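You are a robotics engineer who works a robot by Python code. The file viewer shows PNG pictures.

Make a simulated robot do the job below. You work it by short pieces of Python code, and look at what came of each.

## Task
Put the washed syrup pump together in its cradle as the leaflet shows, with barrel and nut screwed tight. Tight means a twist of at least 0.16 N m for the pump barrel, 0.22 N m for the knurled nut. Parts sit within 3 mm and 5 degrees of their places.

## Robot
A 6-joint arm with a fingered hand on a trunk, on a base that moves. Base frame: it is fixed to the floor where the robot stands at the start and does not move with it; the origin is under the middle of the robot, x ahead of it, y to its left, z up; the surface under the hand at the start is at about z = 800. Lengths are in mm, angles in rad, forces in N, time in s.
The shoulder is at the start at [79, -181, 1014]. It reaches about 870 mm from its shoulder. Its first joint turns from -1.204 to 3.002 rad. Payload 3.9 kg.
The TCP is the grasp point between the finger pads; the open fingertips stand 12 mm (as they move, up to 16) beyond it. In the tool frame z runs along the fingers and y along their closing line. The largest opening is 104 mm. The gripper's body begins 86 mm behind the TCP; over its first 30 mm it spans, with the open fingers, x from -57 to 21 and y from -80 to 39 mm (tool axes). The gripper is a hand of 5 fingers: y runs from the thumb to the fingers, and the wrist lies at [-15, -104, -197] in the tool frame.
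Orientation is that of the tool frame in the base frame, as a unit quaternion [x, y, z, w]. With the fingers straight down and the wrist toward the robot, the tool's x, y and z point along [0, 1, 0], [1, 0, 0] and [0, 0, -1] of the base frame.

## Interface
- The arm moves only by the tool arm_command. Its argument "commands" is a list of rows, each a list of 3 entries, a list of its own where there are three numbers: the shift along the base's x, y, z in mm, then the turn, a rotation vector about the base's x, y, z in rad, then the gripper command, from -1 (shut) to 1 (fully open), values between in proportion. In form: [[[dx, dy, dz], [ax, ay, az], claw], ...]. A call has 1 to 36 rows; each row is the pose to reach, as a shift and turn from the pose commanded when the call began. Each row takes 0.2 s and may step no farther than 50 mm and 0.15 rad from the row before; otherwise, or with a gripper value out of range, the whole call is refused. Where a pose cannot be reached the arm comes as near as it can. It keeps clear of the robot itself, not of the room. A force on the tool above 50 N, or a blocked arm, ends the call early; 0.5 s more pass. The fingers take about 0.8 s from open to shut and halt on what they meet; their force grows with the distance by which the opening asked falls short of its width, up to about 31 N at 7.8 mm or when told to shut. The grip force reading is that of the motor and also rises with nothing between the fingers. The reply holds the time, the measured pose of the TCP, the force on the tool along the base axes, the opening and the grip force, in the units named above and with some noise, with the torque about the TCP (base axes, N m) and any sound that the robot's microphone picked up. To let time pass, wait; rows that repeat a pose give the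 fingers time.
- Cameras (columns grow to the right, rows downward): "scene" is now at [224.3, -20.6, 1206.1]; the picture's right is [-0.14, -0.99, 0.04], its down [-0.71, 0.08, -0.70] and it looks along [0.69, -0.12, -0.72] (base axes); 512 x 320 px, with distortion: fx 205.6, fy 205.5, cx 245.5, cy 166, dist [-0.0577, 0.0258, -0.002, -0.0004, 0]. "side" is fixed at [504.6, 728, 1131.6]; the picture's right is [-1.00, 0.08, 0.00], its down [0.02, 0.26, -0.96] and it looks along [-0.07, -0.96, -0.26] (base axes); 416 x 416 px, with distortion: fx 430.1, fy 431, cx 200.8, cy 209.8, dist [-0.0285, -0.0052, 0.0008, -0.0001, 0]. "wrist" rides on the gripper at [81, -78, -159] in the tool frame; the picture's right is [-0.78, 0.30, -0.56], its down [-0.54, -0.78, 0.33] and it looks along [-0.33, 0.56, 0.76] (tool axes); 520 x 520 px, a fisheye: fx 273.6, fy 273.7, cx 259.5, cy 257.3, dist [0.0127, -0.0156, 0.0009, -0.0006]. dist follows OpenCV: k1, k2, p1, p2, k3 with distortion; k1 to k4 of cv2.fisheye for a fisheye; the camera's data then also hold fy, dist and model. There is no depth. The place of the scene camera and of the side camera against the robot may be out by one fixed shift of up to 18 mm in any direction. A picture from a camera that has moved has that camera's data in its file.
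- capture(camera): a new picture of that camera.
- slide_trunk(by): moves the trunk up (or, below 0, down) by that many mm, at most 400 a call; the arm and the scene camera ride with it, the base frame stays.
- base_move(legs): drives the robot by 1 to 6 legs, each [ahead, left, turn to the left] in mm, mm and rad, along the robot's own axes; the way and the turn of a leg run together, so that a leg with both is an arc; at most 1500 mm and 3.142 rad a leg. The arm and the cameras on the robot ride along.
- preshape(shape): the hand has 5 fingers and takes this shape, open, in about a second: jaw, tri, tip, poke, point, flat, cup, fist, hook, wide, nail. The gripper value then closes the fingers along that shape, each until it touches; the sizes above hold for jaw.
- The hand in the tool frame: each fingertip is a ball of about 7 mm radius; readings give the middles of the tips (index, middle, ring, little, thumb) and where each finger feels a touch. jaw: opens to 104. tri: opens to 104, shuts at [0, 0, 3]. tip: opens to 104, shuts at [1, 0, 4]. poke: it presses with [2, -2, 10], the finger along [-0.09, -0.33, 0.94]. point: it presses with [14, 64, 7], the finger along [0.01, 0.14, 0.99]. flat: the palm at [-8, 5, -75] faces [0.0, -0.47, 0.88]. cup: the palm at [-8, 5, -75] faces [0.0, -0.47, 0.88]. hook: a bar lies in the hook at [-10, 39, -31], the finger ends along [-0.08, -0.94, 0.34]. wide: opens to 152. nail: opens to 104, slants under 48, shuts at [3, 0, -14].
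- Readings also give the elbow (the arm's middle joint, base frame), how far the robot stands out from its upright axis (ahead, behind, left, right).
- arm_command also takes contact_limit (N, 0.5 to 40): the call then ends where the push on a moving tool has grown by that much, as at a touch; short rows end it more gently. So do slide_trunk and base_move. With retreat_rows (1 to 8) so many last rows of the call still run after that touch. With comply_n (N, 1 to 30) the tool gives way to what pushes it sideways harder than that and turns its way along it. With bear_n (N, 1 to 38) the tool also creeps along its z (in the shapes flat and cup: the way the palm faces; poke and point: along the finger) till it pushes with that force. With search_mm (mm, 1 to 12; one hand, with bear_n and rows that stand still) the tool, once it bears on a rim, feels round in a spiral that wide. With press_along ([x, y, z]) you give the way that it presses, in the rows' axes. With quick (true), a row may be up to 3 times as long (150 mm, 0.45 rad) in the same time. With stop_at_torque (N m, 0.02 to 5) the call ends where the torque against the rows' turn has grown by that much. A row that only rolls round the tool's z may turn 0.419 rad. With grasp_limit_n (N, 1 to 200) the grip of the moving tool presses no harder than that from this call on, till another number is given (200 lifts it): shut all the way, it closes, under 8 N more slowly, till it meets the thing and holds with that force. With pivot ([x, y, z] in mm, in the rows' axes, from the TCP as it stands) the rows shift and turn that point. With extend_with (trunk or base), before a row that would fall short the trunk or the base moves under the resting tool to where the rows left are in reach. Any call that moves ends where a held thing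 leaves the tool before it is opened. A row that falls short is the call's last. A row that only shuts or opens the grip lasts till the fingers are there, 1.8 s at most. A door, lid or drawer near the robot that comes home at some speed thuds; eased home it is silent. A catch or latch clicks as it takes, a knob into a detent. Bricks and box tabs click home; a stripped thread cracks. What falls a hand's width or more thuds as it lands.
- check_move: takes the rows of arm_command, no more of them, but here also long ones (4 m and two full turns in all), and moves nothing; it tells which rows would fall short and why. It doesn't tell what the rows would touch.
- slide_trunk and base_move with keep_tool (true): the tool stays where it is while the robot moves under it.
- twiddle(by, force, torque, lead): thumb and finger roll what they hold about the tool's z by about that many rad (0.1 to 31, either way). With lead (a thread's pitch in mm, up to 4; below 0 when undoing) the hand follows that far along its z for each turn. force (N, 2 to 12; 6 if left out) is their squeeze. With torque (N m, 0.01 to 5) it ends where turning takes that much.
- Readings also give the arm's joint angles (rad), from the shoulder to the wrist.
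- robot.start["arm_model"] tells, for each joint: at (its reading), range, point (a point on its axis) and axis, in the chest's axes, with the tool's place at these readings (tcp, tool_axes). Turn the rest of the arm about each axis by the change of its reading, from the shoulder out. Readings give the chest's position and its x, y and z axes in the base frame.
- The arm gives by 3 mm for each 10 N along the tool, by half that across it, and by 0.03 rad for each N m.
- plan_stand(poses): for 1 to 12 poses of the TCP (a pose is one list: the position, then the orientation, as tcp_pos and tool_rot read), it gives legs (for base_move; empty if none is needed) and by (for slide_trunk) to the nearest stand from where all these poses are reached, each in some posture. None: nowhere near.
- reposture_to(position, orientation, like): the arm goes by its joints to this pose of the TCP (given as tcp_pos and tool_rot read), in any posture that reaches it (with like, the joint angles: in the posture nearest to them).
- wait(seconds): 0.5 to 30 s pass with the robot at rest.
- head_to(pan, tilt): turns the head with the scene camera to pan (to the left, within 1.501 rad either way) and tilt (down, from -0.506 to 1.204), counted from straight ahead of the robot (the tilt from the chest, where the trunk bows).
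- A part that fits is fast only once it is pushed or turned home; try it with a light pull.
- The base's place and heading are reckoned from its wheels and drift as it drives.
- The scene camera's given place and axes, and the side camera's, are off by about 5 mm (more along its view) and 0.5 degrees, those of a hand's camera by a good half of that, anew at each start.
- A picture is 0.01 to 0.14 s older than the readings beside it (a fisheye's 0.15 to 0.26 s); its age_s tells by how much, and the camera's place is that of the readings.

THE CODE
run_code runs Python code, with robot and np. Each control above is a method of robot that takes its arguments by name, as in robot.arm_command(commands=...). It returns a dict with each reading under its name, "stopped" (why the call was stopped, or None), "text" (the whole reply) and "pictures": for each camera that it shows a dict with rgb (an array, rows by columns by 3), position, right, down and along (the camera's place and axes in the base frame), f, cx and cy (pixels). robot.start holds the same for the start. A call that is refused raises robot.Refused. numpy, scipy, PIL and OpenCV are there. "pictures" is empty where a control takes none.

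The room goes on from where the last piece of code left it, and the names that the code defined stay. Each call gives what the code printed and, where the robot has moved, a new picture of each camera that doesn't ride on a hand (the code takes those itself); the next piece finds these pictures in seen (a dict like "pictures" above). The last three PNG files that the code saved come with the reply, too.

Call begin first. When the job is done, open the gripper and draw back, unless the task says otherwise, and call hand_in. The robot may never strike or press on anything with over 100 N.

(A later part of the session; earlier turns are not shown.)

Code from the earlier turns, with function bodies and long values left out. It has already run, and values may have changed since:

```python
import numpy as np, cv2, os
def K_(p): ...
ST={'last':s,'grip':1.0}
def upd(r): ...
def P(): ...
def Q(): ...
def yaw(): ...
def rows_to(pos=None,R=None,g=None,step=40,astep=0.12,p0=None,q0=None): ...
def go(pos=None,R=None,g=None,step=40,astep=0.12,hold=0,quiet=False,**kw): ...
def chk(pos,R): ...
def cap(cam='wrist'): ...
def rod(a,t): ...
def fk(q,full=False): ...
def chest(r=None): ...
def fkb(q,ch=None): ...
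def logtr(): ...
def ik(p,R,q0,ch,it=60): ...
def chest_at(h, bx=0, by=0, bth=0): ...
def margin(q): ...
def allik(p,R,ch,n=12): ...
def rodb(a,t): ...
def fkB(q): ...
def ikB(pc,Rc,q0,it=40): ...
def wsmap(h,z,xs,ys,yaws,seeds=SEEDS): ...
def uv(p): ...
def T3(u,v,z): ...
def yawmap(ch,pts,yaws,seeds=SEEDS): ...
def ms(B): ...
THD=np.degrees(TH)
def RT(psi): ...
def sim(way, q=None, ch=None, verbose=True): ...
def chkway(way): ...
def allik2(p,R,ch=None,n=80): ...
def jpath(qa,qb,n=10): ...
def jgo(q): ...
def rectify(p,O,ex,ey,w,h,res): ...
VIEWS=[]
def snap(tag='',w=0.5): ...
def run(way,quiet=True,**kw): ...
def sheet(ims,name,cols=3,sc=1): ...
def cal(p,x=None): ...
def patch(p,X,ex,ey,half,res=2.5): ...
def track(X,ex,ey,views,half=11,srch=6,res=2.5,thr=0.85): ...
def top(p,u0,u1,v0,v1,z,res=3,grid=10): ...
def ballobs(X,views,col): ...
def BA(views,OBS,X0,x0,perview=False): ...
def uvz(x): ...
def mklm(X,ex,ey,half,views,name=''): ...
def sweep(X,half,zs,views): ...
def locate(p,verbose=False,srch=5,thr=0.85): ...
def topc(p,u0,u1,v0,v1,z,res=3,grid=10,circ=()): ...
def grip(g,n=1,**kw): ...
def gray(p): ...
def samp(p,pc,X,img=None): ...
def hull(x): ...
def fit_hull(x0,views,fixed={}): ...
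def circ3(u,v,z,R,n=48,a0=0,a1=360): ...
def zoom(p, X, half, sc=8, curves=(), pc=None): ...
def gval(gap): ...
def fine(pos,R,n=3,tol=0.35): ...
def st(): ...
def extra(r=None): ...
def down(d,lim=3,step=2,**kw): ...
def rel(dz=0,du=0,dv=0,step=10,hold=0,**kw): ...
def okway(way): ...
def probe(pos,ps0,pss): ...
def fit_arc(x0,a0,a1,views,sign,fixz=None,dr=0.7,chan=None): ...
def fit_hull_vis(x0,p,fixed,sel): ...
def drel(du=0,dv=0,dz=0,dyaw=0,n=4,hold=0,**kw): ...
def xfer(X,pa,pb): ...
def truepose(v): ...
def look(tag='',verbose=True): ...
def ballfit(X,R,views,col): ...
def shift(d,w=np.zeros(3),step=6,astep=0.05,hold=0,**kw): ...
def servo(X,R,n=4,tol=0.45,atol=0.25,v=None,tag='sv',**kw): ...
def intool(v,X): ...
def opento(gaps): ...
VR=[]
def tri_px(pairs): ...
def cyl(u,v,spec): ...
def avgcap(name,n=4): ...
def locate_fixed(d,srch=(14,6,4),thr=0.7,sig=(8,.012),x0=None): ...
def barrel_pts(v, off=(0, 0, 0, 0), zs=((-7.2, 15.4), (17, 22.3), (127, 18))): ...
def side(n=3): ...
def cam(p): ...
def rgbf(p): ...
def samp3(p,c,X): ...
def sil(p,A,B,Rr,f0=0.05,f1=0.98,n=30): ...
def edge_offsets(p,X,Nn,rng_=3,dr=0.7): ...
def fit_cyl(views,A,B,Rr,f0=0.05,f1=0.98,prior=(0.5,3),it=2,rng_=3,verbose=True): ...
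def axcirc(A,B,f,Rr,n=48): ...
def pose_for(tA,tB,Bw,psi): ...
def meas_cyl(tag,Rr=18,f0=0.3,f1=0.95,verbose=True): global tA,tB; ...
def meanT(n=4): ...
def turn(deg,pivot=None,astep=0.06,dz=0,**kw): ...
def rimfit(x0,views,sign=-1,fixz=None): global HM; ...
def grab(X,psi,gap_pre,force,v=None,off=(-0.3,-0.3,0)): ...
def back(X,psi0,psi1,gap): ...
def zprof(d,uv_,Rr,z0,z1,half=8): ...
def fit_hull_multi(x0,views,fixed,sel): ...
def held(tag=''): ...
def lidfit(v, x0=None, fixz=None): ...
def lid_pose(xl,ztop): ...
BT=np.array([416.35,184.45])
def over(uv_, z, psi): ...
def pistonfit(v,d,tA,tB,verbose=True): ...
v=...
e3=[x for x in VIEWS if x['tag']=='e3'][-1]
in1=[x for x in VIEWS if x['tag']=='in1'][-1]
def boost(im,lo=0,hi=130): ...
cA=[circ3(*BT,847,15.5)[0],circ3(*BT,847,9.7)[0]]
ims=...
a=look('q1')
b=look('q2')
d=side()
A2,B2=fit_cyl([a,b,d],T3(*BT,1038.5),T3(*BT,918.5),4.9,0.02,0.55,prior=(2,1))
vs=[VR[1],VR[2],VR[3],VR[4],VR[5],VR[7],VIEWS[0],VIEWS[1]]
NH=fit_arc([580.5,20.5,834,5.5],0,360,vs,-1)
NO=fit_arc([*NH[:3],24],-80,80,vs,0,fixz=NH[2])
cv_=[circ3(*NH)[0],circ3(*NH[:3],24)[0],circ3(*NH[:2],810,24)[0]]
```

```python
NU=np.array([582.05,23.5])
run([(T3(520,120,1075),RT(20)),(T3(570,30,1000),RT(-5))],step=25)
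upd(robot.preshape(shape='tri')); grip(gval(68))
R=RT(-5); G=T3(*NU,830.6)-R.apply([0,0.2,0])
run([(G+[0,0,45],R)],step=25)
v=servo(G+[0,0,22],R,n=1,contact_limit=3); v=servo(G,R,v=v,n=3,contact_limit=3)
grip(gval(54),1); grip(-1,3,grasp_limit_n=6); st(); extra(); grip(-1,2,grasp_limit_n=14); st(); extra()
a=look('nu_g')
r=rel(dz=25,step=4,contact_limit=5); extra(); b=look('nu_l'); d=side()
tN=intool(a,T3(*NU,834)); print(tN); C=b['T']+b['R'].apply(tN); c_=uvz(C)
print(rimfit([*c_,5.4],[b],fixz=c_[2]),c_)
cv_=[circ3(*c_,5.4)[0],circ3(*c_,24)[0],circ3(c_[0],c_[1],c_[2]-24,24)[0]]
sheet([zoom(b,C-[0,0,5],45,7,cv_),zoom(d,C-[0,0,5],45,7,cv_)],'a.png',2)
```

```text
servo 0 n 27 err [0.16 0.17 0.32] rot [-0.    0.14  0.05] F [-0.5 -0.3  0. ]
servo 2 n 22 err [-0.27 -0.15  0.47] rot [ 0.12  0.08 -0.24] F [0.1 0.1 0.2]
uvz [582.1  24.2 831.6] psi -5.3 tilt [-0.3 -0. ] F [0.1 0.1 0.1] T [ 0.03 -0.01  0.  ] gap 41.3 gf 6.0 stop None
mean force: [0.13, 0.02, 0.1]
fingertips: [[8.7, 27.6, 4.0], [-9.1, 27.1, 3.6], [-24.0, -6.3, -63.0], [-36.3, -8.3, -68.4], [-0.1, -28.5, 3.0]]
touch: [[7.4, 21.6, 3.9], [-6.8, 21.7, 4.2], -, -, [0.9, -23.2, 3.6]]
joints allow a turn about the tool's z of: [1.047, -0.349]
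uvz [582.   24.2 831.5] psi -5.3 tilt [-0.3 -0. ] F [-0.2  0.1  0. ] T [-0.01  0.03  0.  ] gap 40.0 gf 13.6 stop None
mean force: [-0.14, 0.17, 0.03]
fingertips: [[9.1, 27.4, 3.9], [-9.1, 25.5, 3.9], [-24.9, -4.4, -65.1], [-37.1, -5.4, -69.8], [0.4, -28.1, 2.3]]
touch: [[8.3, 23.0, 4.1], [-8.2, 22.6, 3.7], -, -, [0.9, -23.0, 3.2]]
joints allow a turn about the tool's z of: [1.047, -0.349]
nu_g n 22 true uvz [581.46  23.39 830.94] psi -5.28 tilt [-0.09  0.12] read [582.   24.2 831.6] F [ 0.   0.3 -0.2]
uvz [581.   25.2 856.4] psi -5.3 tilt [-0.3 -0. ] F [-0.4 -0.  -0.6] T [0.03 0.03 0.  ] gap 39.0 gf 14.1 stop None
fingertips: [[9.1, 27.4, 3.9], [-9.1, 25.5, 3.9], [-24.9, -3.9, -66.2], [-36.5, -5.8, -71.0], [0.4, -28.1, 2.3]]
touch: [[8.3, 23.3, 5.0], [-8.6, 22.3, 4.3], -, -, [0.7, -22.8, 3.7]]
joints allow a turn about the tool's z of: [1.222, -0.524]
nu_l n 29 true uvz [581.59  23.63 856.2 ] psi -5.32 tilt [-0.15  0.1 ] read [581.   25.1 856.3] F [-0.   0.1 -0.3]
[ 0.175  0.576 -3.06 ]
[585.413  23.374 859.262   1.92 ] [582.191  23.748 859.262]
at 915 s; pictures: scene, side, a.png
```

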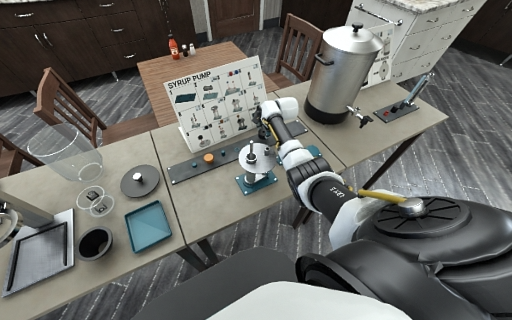

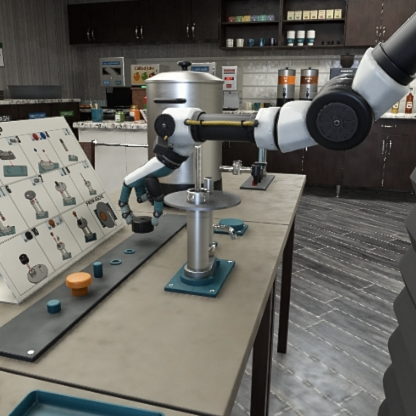

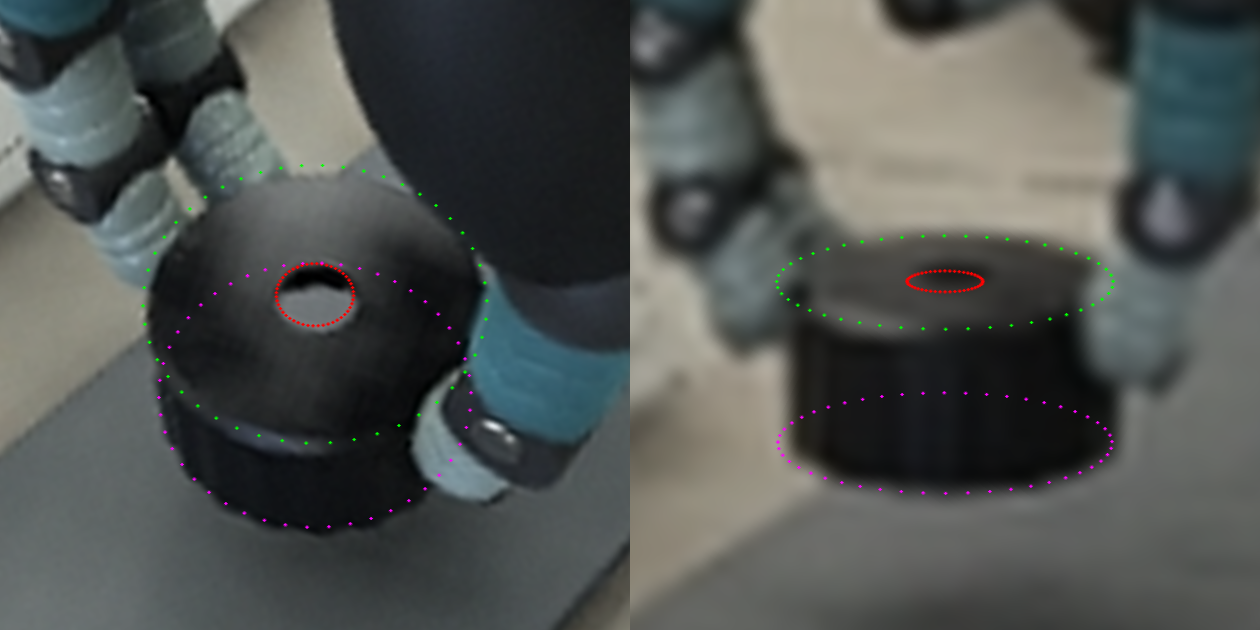

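```python
tN=np.array([0.5,-0.1,-3.06]); R=RT(20)
RODT=np.array([416.3,184.2])
X=T3(*RODT,1068)-R.apply(tN)
way=[(T3(575,30,1000),RT(0)),(T3(540,90,1082),RT(10)),(X+[0,0,14],R)]
sim(way+[(X,R),(X-[0,0,96],R)]); print(okway(way+[(X,R),(X-[0,0,96],R),(X-[0,0,96],RT(60)),(X-[0,0,96],RT(-20))]))
run(way,step=22)
v=servo(X,R,n=3,contact_limit=2.5); d=side()
def nutcurves(v):
    C=v['T']+v['R'].apply(tN); c_=uvz(C); print('nut top',c_.round(2)); return C,[circ3(*c_,5.4)[0],circ3(*c_,24)[0],circ3(c_[0],c_[1],c_[2]-24,24)[0],circ3(*RODT,1038.3,4.5)[0]]
C,cv_=nutcurves(v)
sheet([zoom(v,C-[0,0,12],38,9,cv_),zoom(d,C-[0,0,12],38,9,cv_)],'a.png',2)
```

```text
ok q [ 0.611  0.468  1.335  0.488 -1.325 -0.115] min margin 0.68
ok q [ 0.591  0.489  1.69   0.599 -1.621 -0.083] min margin 0.39
ok q [ 0.234  0.563  2.287  0.734 -1.726  0.12 ] min margin 0.23
ok q [ 0.203  0.544  2.274  0.706 -1.696  0.093] min margin 0.24
ok q [ 0.046  0.414  2.131  0.553 -1.478 -0.087] min margin 0.27
every row is in reach
servo 2 n 22 err [-0.04 -0.52 -0.07] rot [ 0.28  0.12 -0.27] F [ 0.   0.1 -0.3]
nut top [ 416.27  183.67 1067.94]
at 925 s; pictures: scene, side, a.png
```

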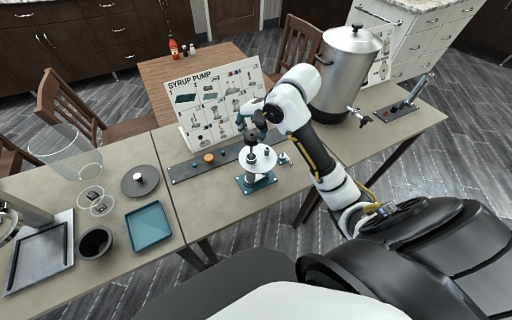

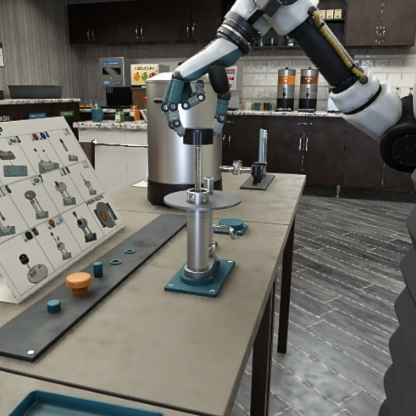

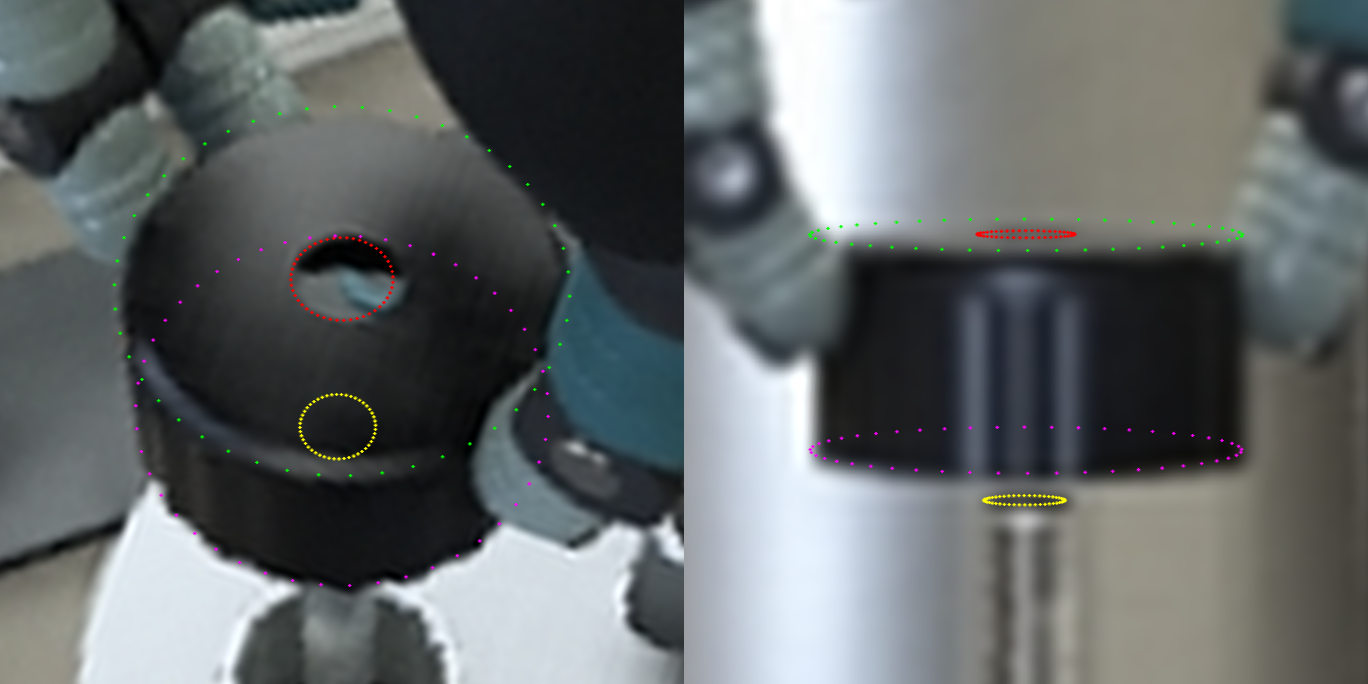

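```python
tN=intool(v,T3(415.85,182.95,1067.94)); print(tN)
X=T3(*RODT,1046)-R.apply(tN)
v=servo(X,R,v=v,n=3,tol=0.35,contact_limit=2,step=3); d=side()
C,cv_=nutcurves(v)
sheet([zoom(v,C-[0,0,2],16,20,cv_),zoom(d,C-[0,0,12],32,10,cv_)],'a.png',2)
```

```text
[-0.036 -0.735 -3.066]
servo 2 n 23 err [-0.26  0.23  0.19] rot [-0.04  0.11  0.29] F [ 0.1 -0.3 -0.6]
nut top [ 416.05  184.43 1046.19]
at 930 s; pictures: scene, side, a.png
```

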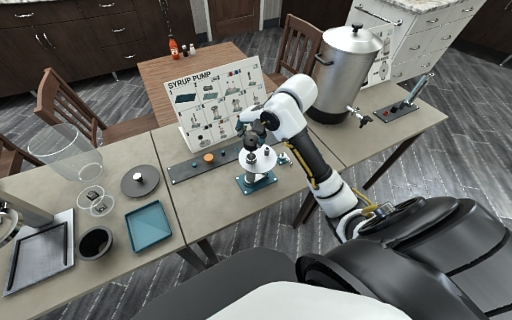

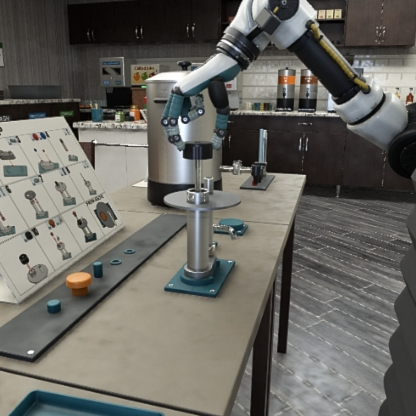

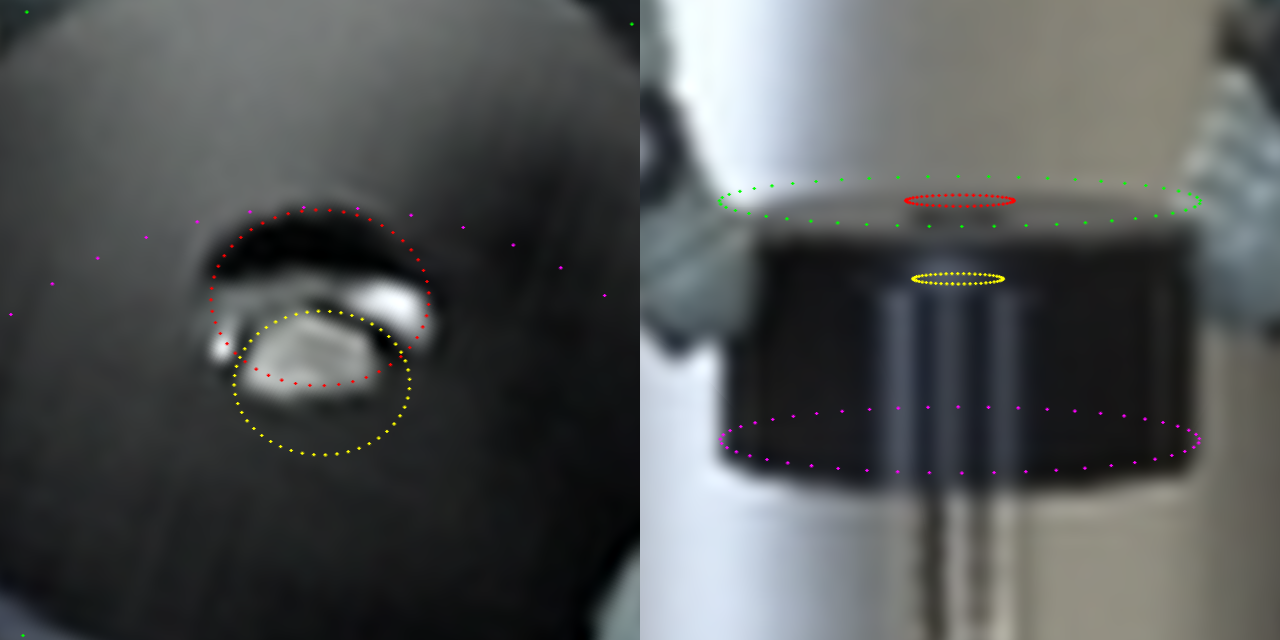

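```python
r=down(14,lim=2.5,step=1.0); v=look('nu_d'); d=side(); C,cv_=nutcurves(v)
sheet([zoom(v,C-[0,0,2],32,10,cv_[:3]),zoom(d,C-[0,0,2],32,10,cv_[:3])],'a.png',2)
```

```text
uvz [ 416.8  184.9 1028.9] psi 20.3 tilt [0. 0.] F [ 0.5 -0.2 -0.5] T [-0.01  0.01 -0.04] gap 38.6 gf 13.6 stop None
nu_d n 25 true uvz [ 416.97  185.36 1029.06] psi 20.28 tilt [-0.06 -0.04] read [ 416.8  184.9 1029. ] F [-0.4  0.1 -0. ]
nut top [ 416.29  185.07 1032.13]
at 933 s; pictures: scene, side, a.png
```

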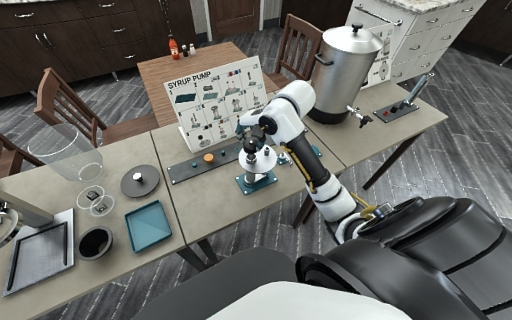

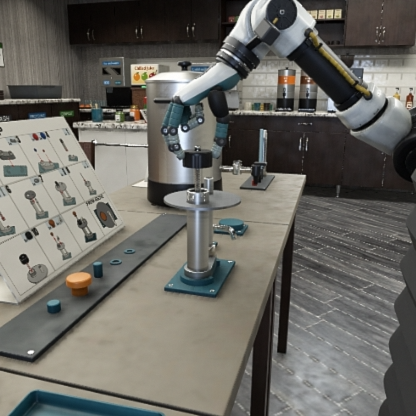

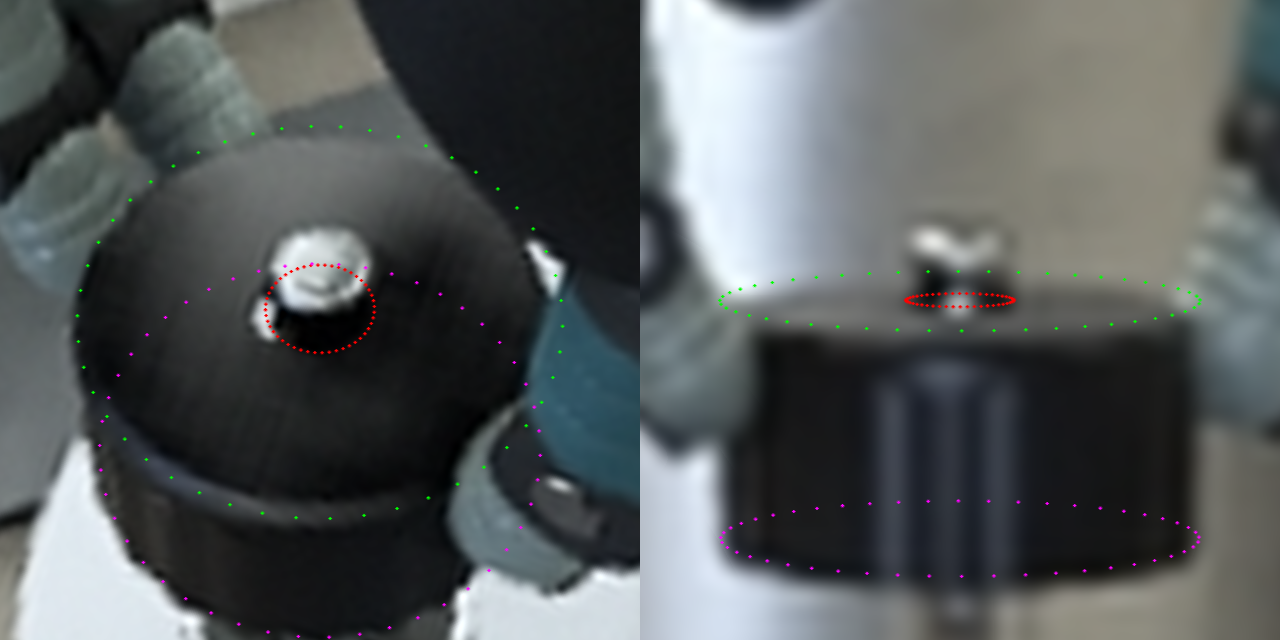

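```python
tN=np.array([0.1,-0.7,-2.5])
r=down(34,lim=2.5,step=2)
X=T3(*BT,993.5)-R.apply(tN)
v=servo(X,R,n=3,tol=0.35,contact_limit=2.5,step=3); d=side(); C,cv_=nutcurves(v)
cv_[3]=circ3(*BT,965.3,18)[0]
sheet([zoom(v,C+[0,0,20],(50,65),6,cv_),zoom(d,C+[0,0,20],(50,65),6,cv_)],'a.png',2)
```

```text
uvz [417.3 185.3 995.4] psi 20.3 tilt [0. 0.] F [-0.4 -0.4  0.2] T [0.03 0.   0.02] gap 38.6 gf 13.8 stop None
servo 2 n 31 err [0.28 0.44 0.15] rot [ 0.05  0.07 -0.21] F [-0.1  0.2 -0.2]
nut top [416.63 184.89 993.65]
at 941 s; pictures: scene, side, a.png
```

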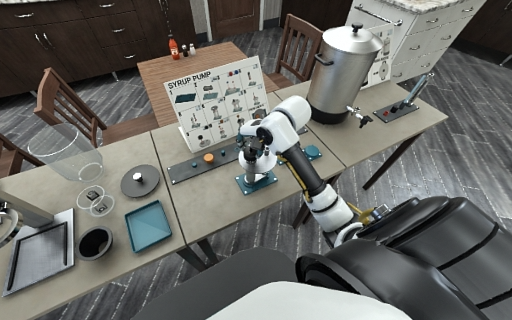

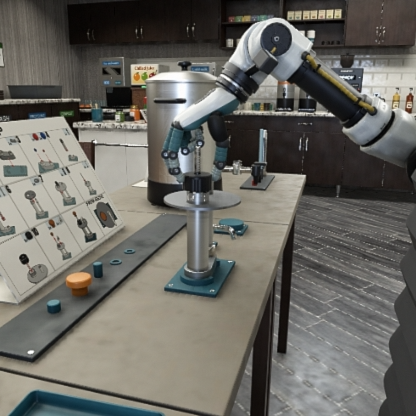

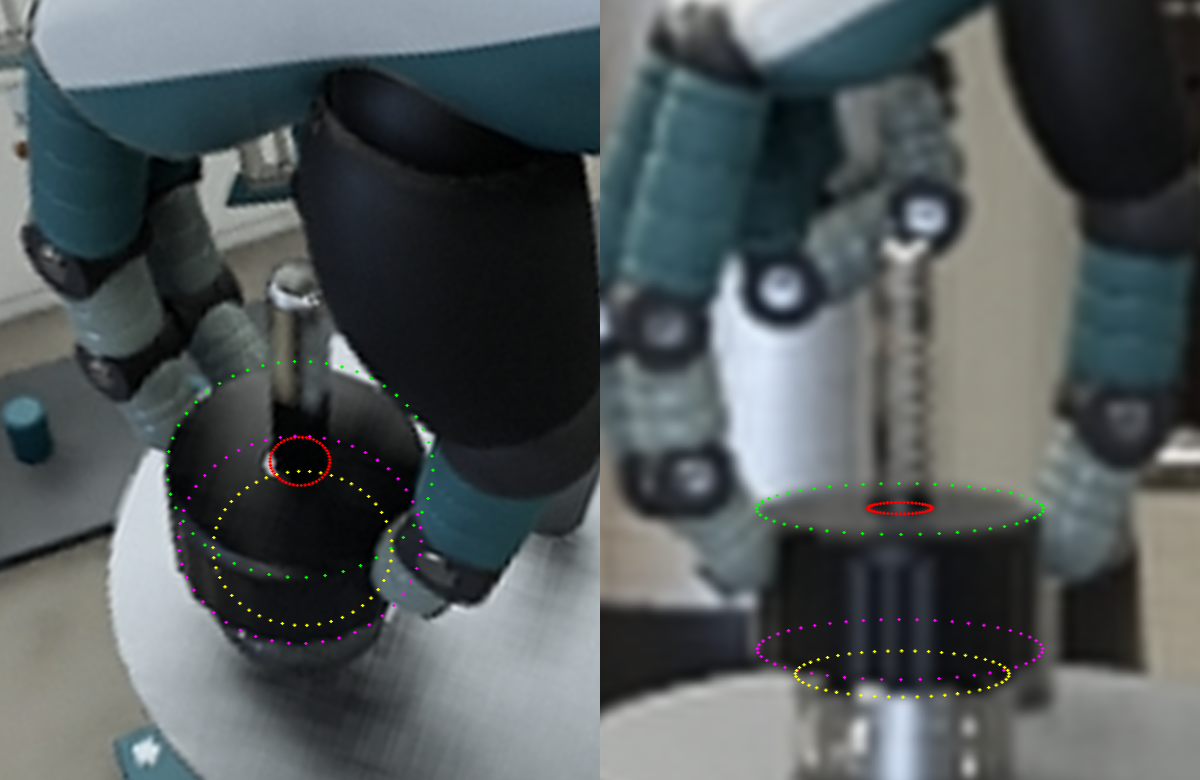

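```python
drel(du=-0.2,dv=-0.4,dz=-1.5,n=1,contact_limit=3)
r=down(22,lim=3,step=1.0); v=look('nu_t'); d=side(); C,cv_=nutcurves(v); extra()
sheet([zoom(v,C+[0,0,20],(50,65),6,cv_[:3]),zoom(d,C+[0,0,20],(50,65),6,cv_[:3])],'a.png',2)
```

```text
uvz [417.1 185.3 988.9] psi 19.7 tilt [0. 0.] F [0.9 0.4 0.2] T [-0.01 -0.01  0.03] gap 38.6 gf 13.9 stop None
uvz [416.7 184.2 973.1] psi 19.7 tilt [-0.  -0.1] F [ 0.3 -2.7  0.9] T [-0.02  0.    0.01] gap 38.4 gf 14.0 stop stopped in row 18: the force on the tool changed by as much as was asked; the commanded pose now lies on the row's line, as far along as the tool got
nu_t n 36 true uvz [416.72 184.14 974.24] psi 19.72 tilt [-0.19 -0.01] read [416.7 184.2 973.1] F [-0.1 -2.2  0.6]
nut top [416.04 184.   976.74]
mean force: [-0.81, -2.0, 0.62]
fingertips: [[7.7, 25.5, 3.9], [-7.9, 26.0, 3.0], [-24.9, -3.9, -66.2], [-36.5, -5.8, -71.0], [-0.3, -28.8, 3.2]]
touch: [[6.6, 22.0, 3.8], [-6.5, 21.1, 3.5], -, -, [-0.1, -24.6, 2.8]]
at 946 s; pictures: scene, side, a.png
```

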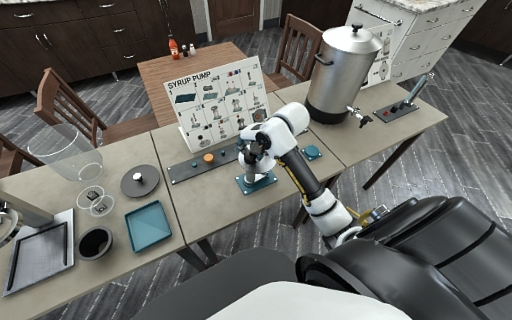

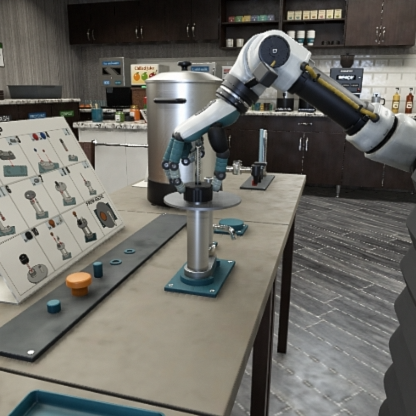

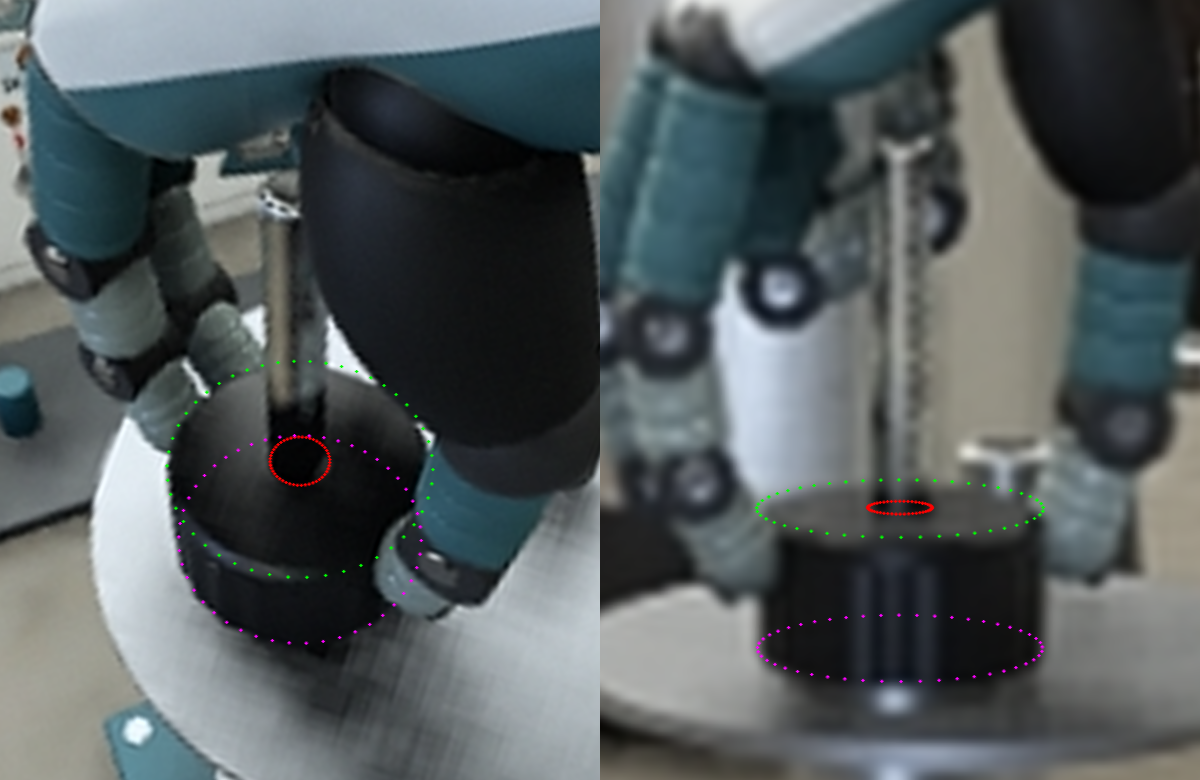

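```python
st()
```

```text
uvz [416.7 184.2 973.1] psi 19.7 tilt [-0.1 -0.2] F [-0.1 -2.2  0.6] T [-0.    0.06 -0.02] gap 38.4 gf 14.3 stop None
at 946 s; pictures: none, as the robot has not moved
```

```python
v=look('n0'); C,cur=nutcurves(v)
print(ST['last']['text'])
from PIL import Image
s=side(3)
ims=[zoom(v,C,110,3,cur),zoom(s,C,45,8,cur)]
sheet(ims,'n0.png',2)
```

```text
n0 n 36 true uvz [416.71 184.14 974.23] psi 19.72 tilt [-0.19 -0.  ] read [416.7 184.3 973.1] F [ 0.  -2.8  1. ]
nut top [416.03 184.   976.73]
clock: 946.7
tcp_pos: [454.1, 37.0, 973.1]
tool_rot: [0.704, 0.71, -0.002, 0.0]
contact_force: [-1.1, -1.7, 0.5]
mean force: [-0.87, -2.62, 1.05]
torque: [0.04, 0.05, -0.05]
finger_gap: 38.4
gripper_force: 14.7
shape: tri
fingertips: [[7.7, 25.5, 3.9], [-7.9, 26.0, 3.0], [-24.9, -3.9, -66.2], [-36.5, -5.8, -71.0], [-0.3, -28.8, 3.2]]
touch: [[6.8, 21.4, 3.9], [-7.1, 20.8, 2.6], -, -, [0.3, -24.3, 2.8]]
joint angles: [0.058, 0.4, 0.0, 2.145, 0.538, -1.51, -0.08]
elbow: [88.5, 124.8, 1032.1]
trunk travel left (down, up): [-437.0, 20.0]
robot x, y, heading: [140.0, 434.1, -0.335]
stands out: [495.0, 304.0, 284.0, 380.0]
chest position: [109.0, 438.8, 1333.9]
chest axes: [[0.9425, -0.3343, -0.0017], [0.3343, 0.9425, 0.0033], [0.0005, -0.0036, 1.0]]
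head pan, tilt: [-0.499, 0.948]
Traceback (most recent call last):
  File "code116", line 6, in <module>
    sheet(ims,'n0.png',2)
    ~~~~~^^^^^^^^^^^^^^^^
  File "code19", line 22, in sheet
    for i,im in enumerate(ims): S[i//cols*h:(i//cols+1)*h,i%cols*w:(i%cols+1)*w]=im
                                ~^^^^^^^^^^^^^^^^^^^^^^^^^^^^^^^^^^^^^^^^^^^^^^^
ValueError: could not broadcast input array from shape (720,720,3) into shape (660,660,3)
at 947 s; pictures: scene, side
```

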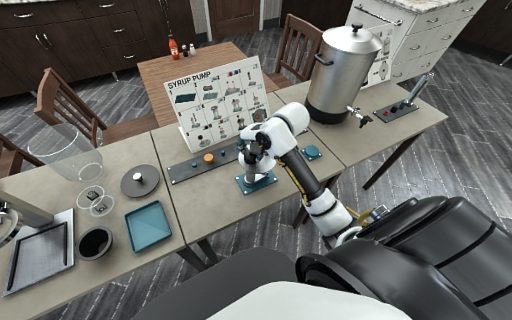

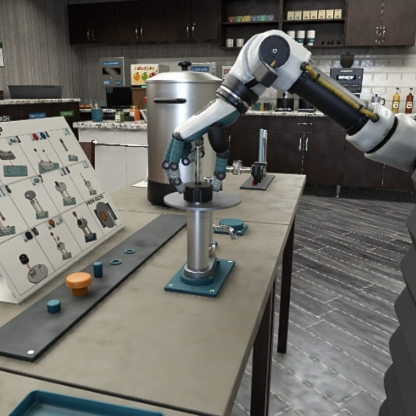

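```python
ims=[zoom(v,C,120,3,cur),zoom(s,C,45,8,cur)]
sheet(ims,'n0.png',2)
```

```text
at 947 s; pictures: n0.png
```

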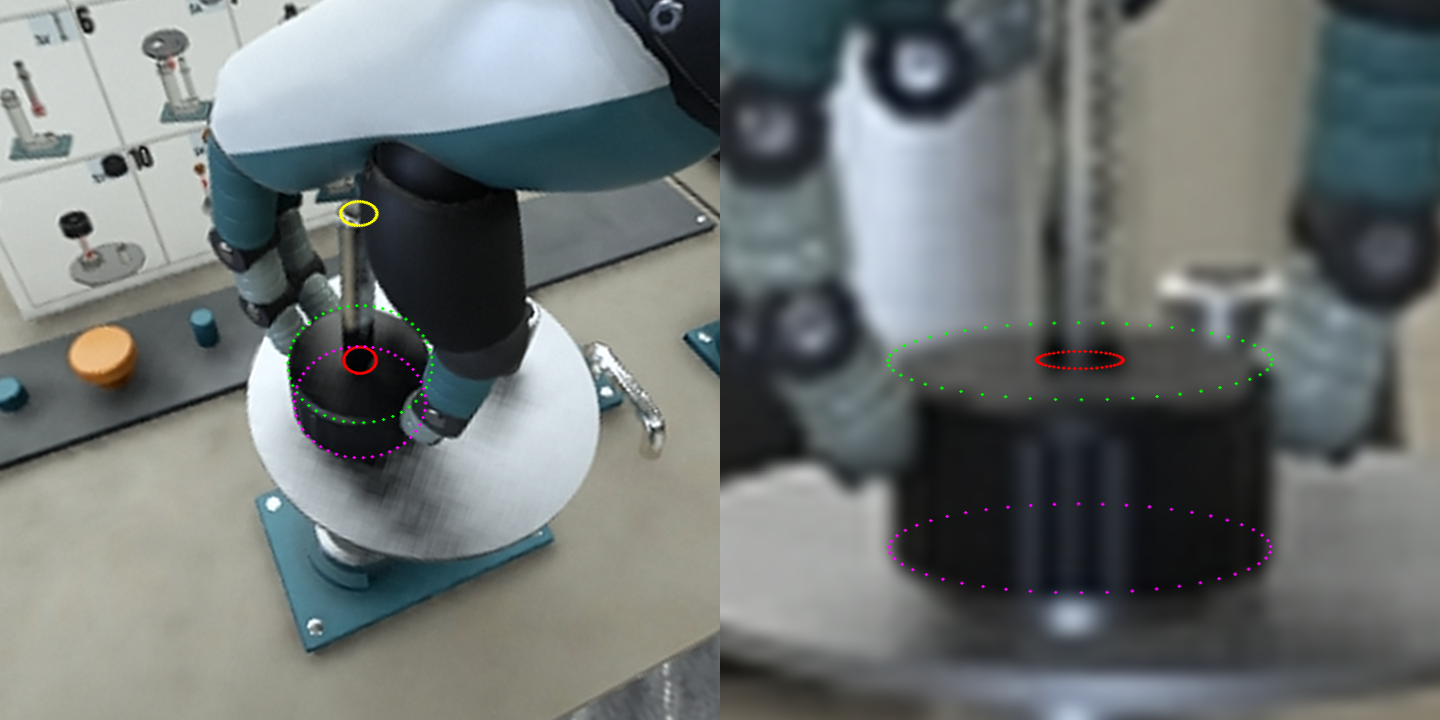

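```python
drel(dv=-0.3,n=1,hold=2)
print(meanT(3))
piv=Q().apply([0.1,-0.7,0])
r=turn(-34,pivot=piv,astep=0.04,bear_n=2,stop_at_torque=0.13); extra()
print(meanT(3))
v=look('n1'); C,cur=nutcurves(v); s=side(3)
sheet([zoom(v,C,120,3,cur),zoom(s,C,45,8,cur)],'n1.png',2)
```

```text
uvz [416.7 184.3 973.1] psi 19.7 tilt [-0.1 -0.2] F [ 0.4 -3.   0.9] T [-0.    0.03 -0.02] gap 38.4 gf 13.9 stop None
(array([ 0.017,  0.013, -0.003]), array([-0.298, -2.56 ,  0.74 ]))
uvz [416.3 184.1 972.8] psi -13.9 tilt [-0.   0.2] F [-0.7 -2.   1.2] T [ 0.02 -0.03  0.05] gap 39.1 gf 14.2 stop None
fingertips: [[7.7, 25.5, 3.9], [-8.8, 25.1, 3.2], [-24.9, -3.9, -66.2], [-36.5, -5.8, -71.0], [-0.3, -28.8, 3.2]]
touch: [[7.4, 22.0, 4.3], [-8.2, 21.1, 3.0], -, -, [0.2, -24.3, 2.4]]
joints allow a turn about the tool's z of: [0.524, -1.92]
(array([ 0.017, -0.019,  0.017]), array([-0.545, -1.323,  1.15 ]))
n1 n 52 true uvz [416.25 184.46 973.96] psi -13.87 tilt [-0.06  0.03] read [416.4 184.  972.8] F [-1.1 -2.   1.2]
nut top [415.59 184.73 976.46]
at 954 s; pictures: scene, side, n1.png
```

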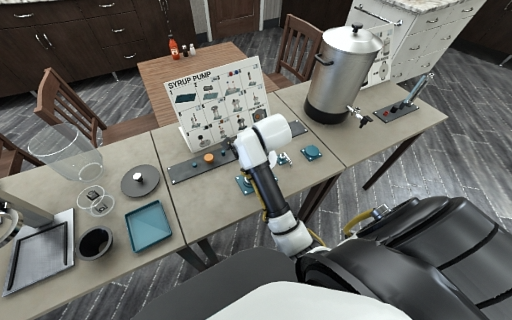

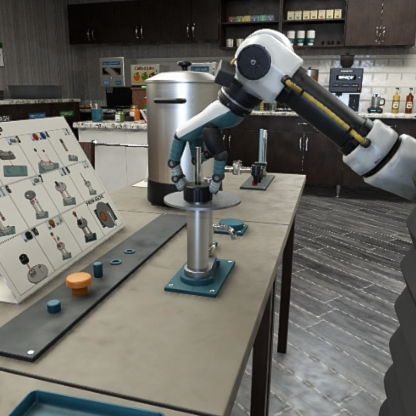

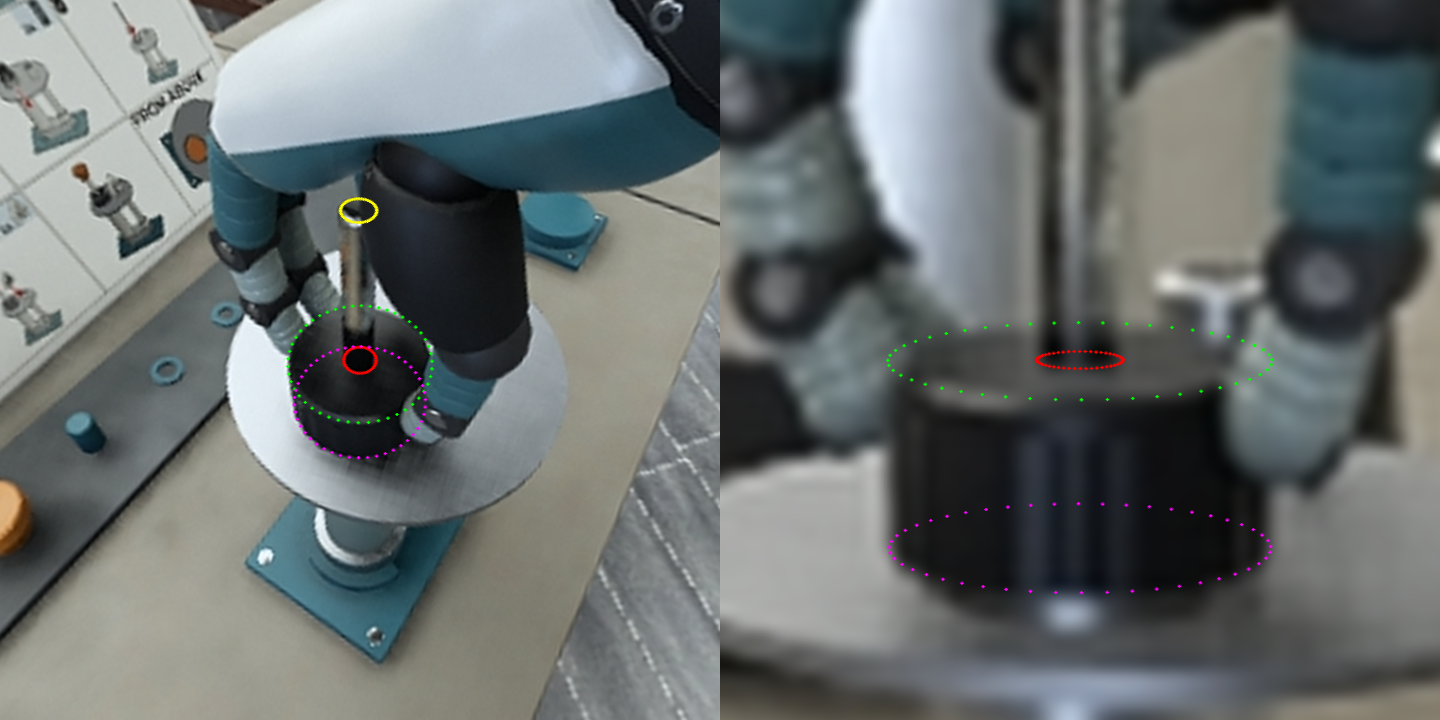

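```python
NZ=976.5  # nut top estimate
def nstroke(psi1=60,psiE=-15,tq=0.13,force=14,dzexp=0.31):
    global NZ
    p0=P().copy(); psi0=yaw()-THD
    grip(gval(54),2)
    run([(p0,RT((psi0+psi1)/2)),(p0,RT(psi1))])
    v=grab(T3(BT[0]-0.1,BT[1]-0.2,NZ-2.3),psi1,48,force,off=(0.1,-0.7,0))
    piv=Q().apply([0.1,-0.7,0])
    r=turn(psiE-psi1,pivot=piv,astep=0.05,bear_n=2,stop_at_torque=tq)
    if 'sound' in r['text']: extra()
    T,F=meanT(2); print('T',T.round(3),'F',F.round(1))
    return r
print(BT)
r=nstroke()
v=look('n2'); C,cur=nutcurves(v); s=side(3)
sheet([zoom(v,C,120,3,cur),zoom(s,C,45,8,cur)],'n2.png',2)
```

```text
[416.35 184.45]
servo 2 n 10 err [-0.32  0.06 -0.32] rot [-0.09 -0.    0.17] F [0.2 0.3 0.6]
uvz [415.3 184.5 972.5] psi 60.2 tilt [-0.  -0.1] F [-0.9  0.4  0.1] T [-0.02  0.03 -0.03] gap 39.9 gf 13.7 stop None
uvz [417.6 183.7 972.7] psi -14.6 tilt [0. 0.] F [-1.2  1.1  2.9] T [-0.01 -0.03  0.03] gap 40.0 gf 13.5 stop None
T [0.005 0.002 0.025] F [-1.3  1.4  2.9]
n2 n 53 true uvz [416.47 184.84 973.13] psi -14.86 tilt [ 0.02 -0.06] read [417.6 183.8 972.7] F [-1.   1.7  2.9]
nut top [415.81 185.12 975.63]
at 973 s; pictures: scene, side, n2.png
```

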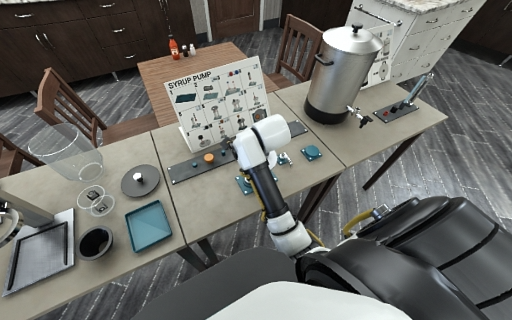

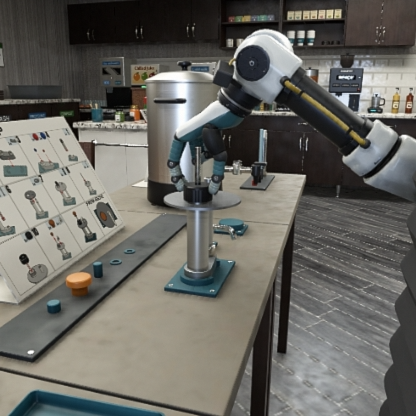

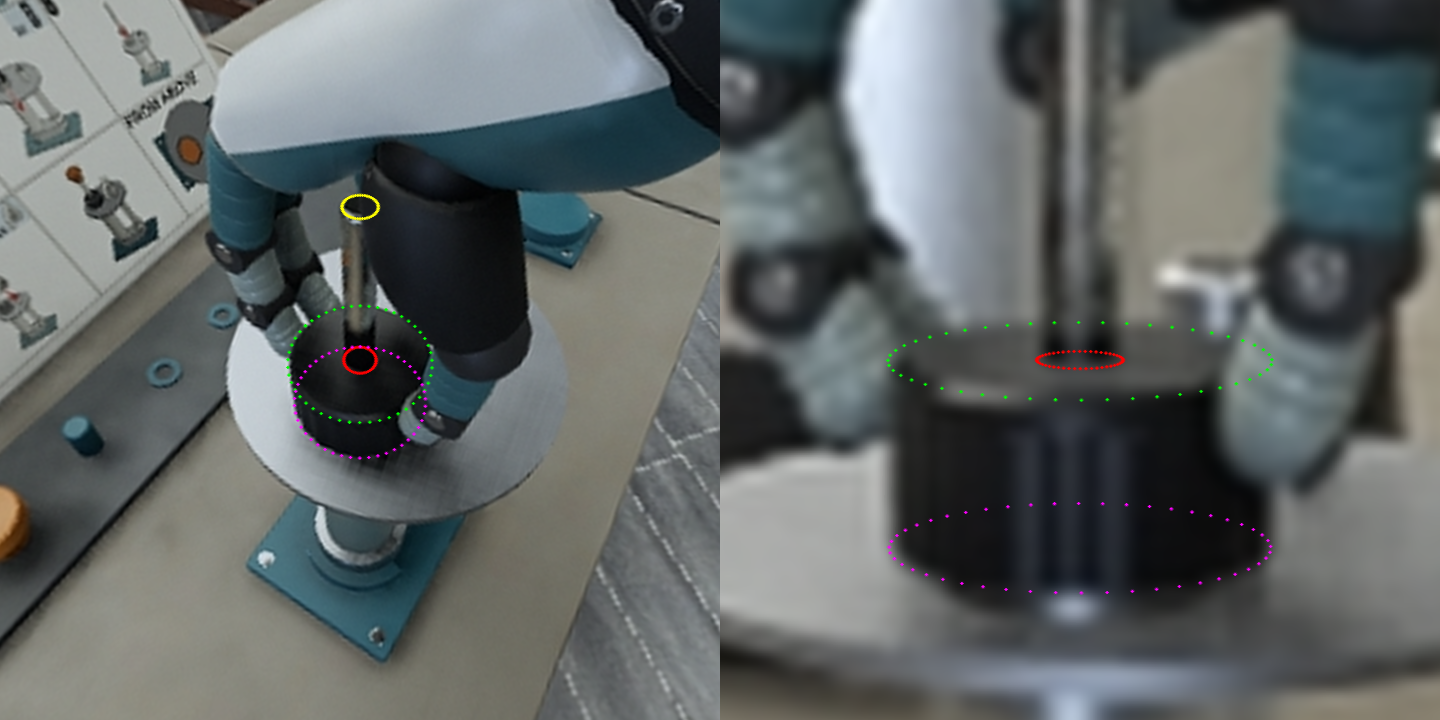

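```python
X0=T3(416.2,184.4,962)
def nprof(s):
    im=zoom(s,X0,(30,25),10).astype(float).mean(2)
    return im[:,120:220].mean(1), im
def nedge(s):
    p,im=nprof(s); # lower edge of the dark nut (left part)
    g=np.gradient(p); 
    return p,im
PR=[nprof(s)[0]]; TOT=34+75
NZ=975.8
for k in range(3):
    r=nstroke(); TOT+=60-(yaw()-THD); NZ-=0.31
    v=look('n3'); C,cur=nutcurves(v); s=side(3); PR.append(nprof(s)[0])
    if r['stopped']: break
print('total deg',TOT)
import matplotlib
```

```text
servo 2 n 10 err [-0.18  0.24 -0.11] rot [-0.16 -0.15  0.14] F [-0.2 -0.3  0.2]
uvz [416.6 185.5 974. ] psi 60.2 tilt [ 0.1 -0.2] F [ 0.5 -0.9  0.1] T [ 0.01 -0.03 -0.02] gap 39.5 gf 13.6 stop None
uvz [416.5 185.  972.3] psi -14.7 tilt [-0.3 -0.2] F [-1.6  1.2  1.7] T [ 0.03 -0.04  0.02] gap 38.3 gf 14.0 stop None
T [ 0.013 -0.022  0.025] F [-1.4  1.1  1.4]
n3 n 53 true uvz [416.36 184.36 972.98] psi -14.67 tilt [-0.24 -0.11] read [416.7 184.9 972.3] F [-1.5  1.4  0.8]
nut top [415.72 184.64 975.48]
servo 1 n 10 err [-0.5  -0.03 -0.2 ] rot [ 0.07 -0.25 -0.05] F [-0.2 -0.3 -0.4]
uvz [416.  185.5 972.6] psi 59.9 tilt [0.4 0.1] F [ 0.  -0.1  0.3] T [ 0.02 -0.02 -0.06] gap 40.7 gf 13.6 stop None
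uvz [416.7 185.  971. ] psi -15.3 tilt [0.1 0.1] F [-1.1  2.4  1.9] T [ 0.   -0.01 -0.01] gap 40.4 gf 14.0 stop None
T [0.005 0.002 0.035] F [-0.5  3.2  2.9]
n3 n 53 true uvz [415.78 184.58 972.05] psi -15.35 tilt [0.05 0.15] read [416.7 184.8 970.9] F [-0.3  3.   2.9]
nut top [415.12 184.85 974.55]
servo 2 n 10 err [-0.05 -0.75 -0.43] rot [-0.16 -0.05  0.15] F [ 0.1 -0.1 -0.2]
uvz [415.6 183.6 971.5] psi 60.2 tilt [ 0.1 -0.2] F [ 0.3 -0.6 -0.1] T [ 0.   -0.03 -0.01] gap 40.4 gf 13.9 stop None
uvz [416.  183.9 971.7] psi -15.0 tilt [-0.3  0.2] F [ 0.5 -0.3  1.5] T [-0.01 -0.04  0.03] gap 39.1 gf 13.6 stop None
T [0.019 0.022 0.05 ] F [-0.5  0.2  1.4]
n3 n 52 true uvz [415.5  183.76 972.26] psi -14.96 tilt [-0.31  0.22] read [416.8 184.2 971.5] F [-0.3  0.7  1.3]
nut top [414.86 184.03 974.77]
total deg 334.0167986099425
Traceback (most recent call last):
  File "code120", line 16, in <module>
    import matplotlib
ModuleNotFoundError: No module named 'matplotlib'
at 1027 s; pictures: scene, side
```

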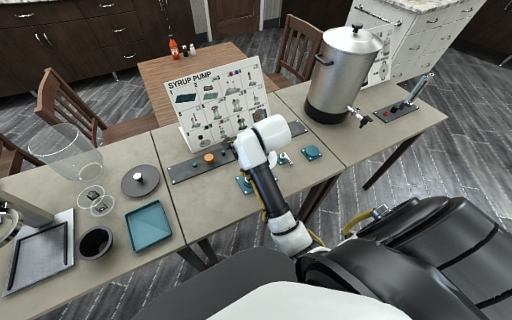

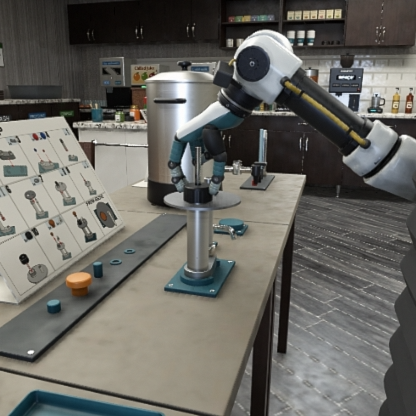

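```python
for p in PR: print(np.round(p[40:480:12]).astype(int))
sheet([zoom(v,C,120,3,cur),zoom(s,C,45,8,cur)],'n2.png',2)
```

```text
[132 131 124  98  76  71  72  73  74  89 103  69  30  24  27  28  27  27  26  25  25  24  23  23  23  22  21  20  20  22  32  46  61  78  87  84  82]
[131 128 118  97  76  67  67  68  68  88 111  82  37  23  26  28  27  27  26  25  25  25  24  24  24  23  22  23  22  22  29  43  63  80  88  86  85]
[135 131 123 106  84  70  71  73  70  83 105  85  44  25  25  28  27  27  27  27  26  25  24  24  25  24  23  23  23  23  29  43  61  76  83  80  79]
[132 127 117 106  86  70  69  71  67  78 104  97  58  29  24  27  27  27  26  26  25  25  24  24  24  23  22  23  22  21  25  40  63  81  88  85  83]
at 1027 s; pictures: n2.png
```

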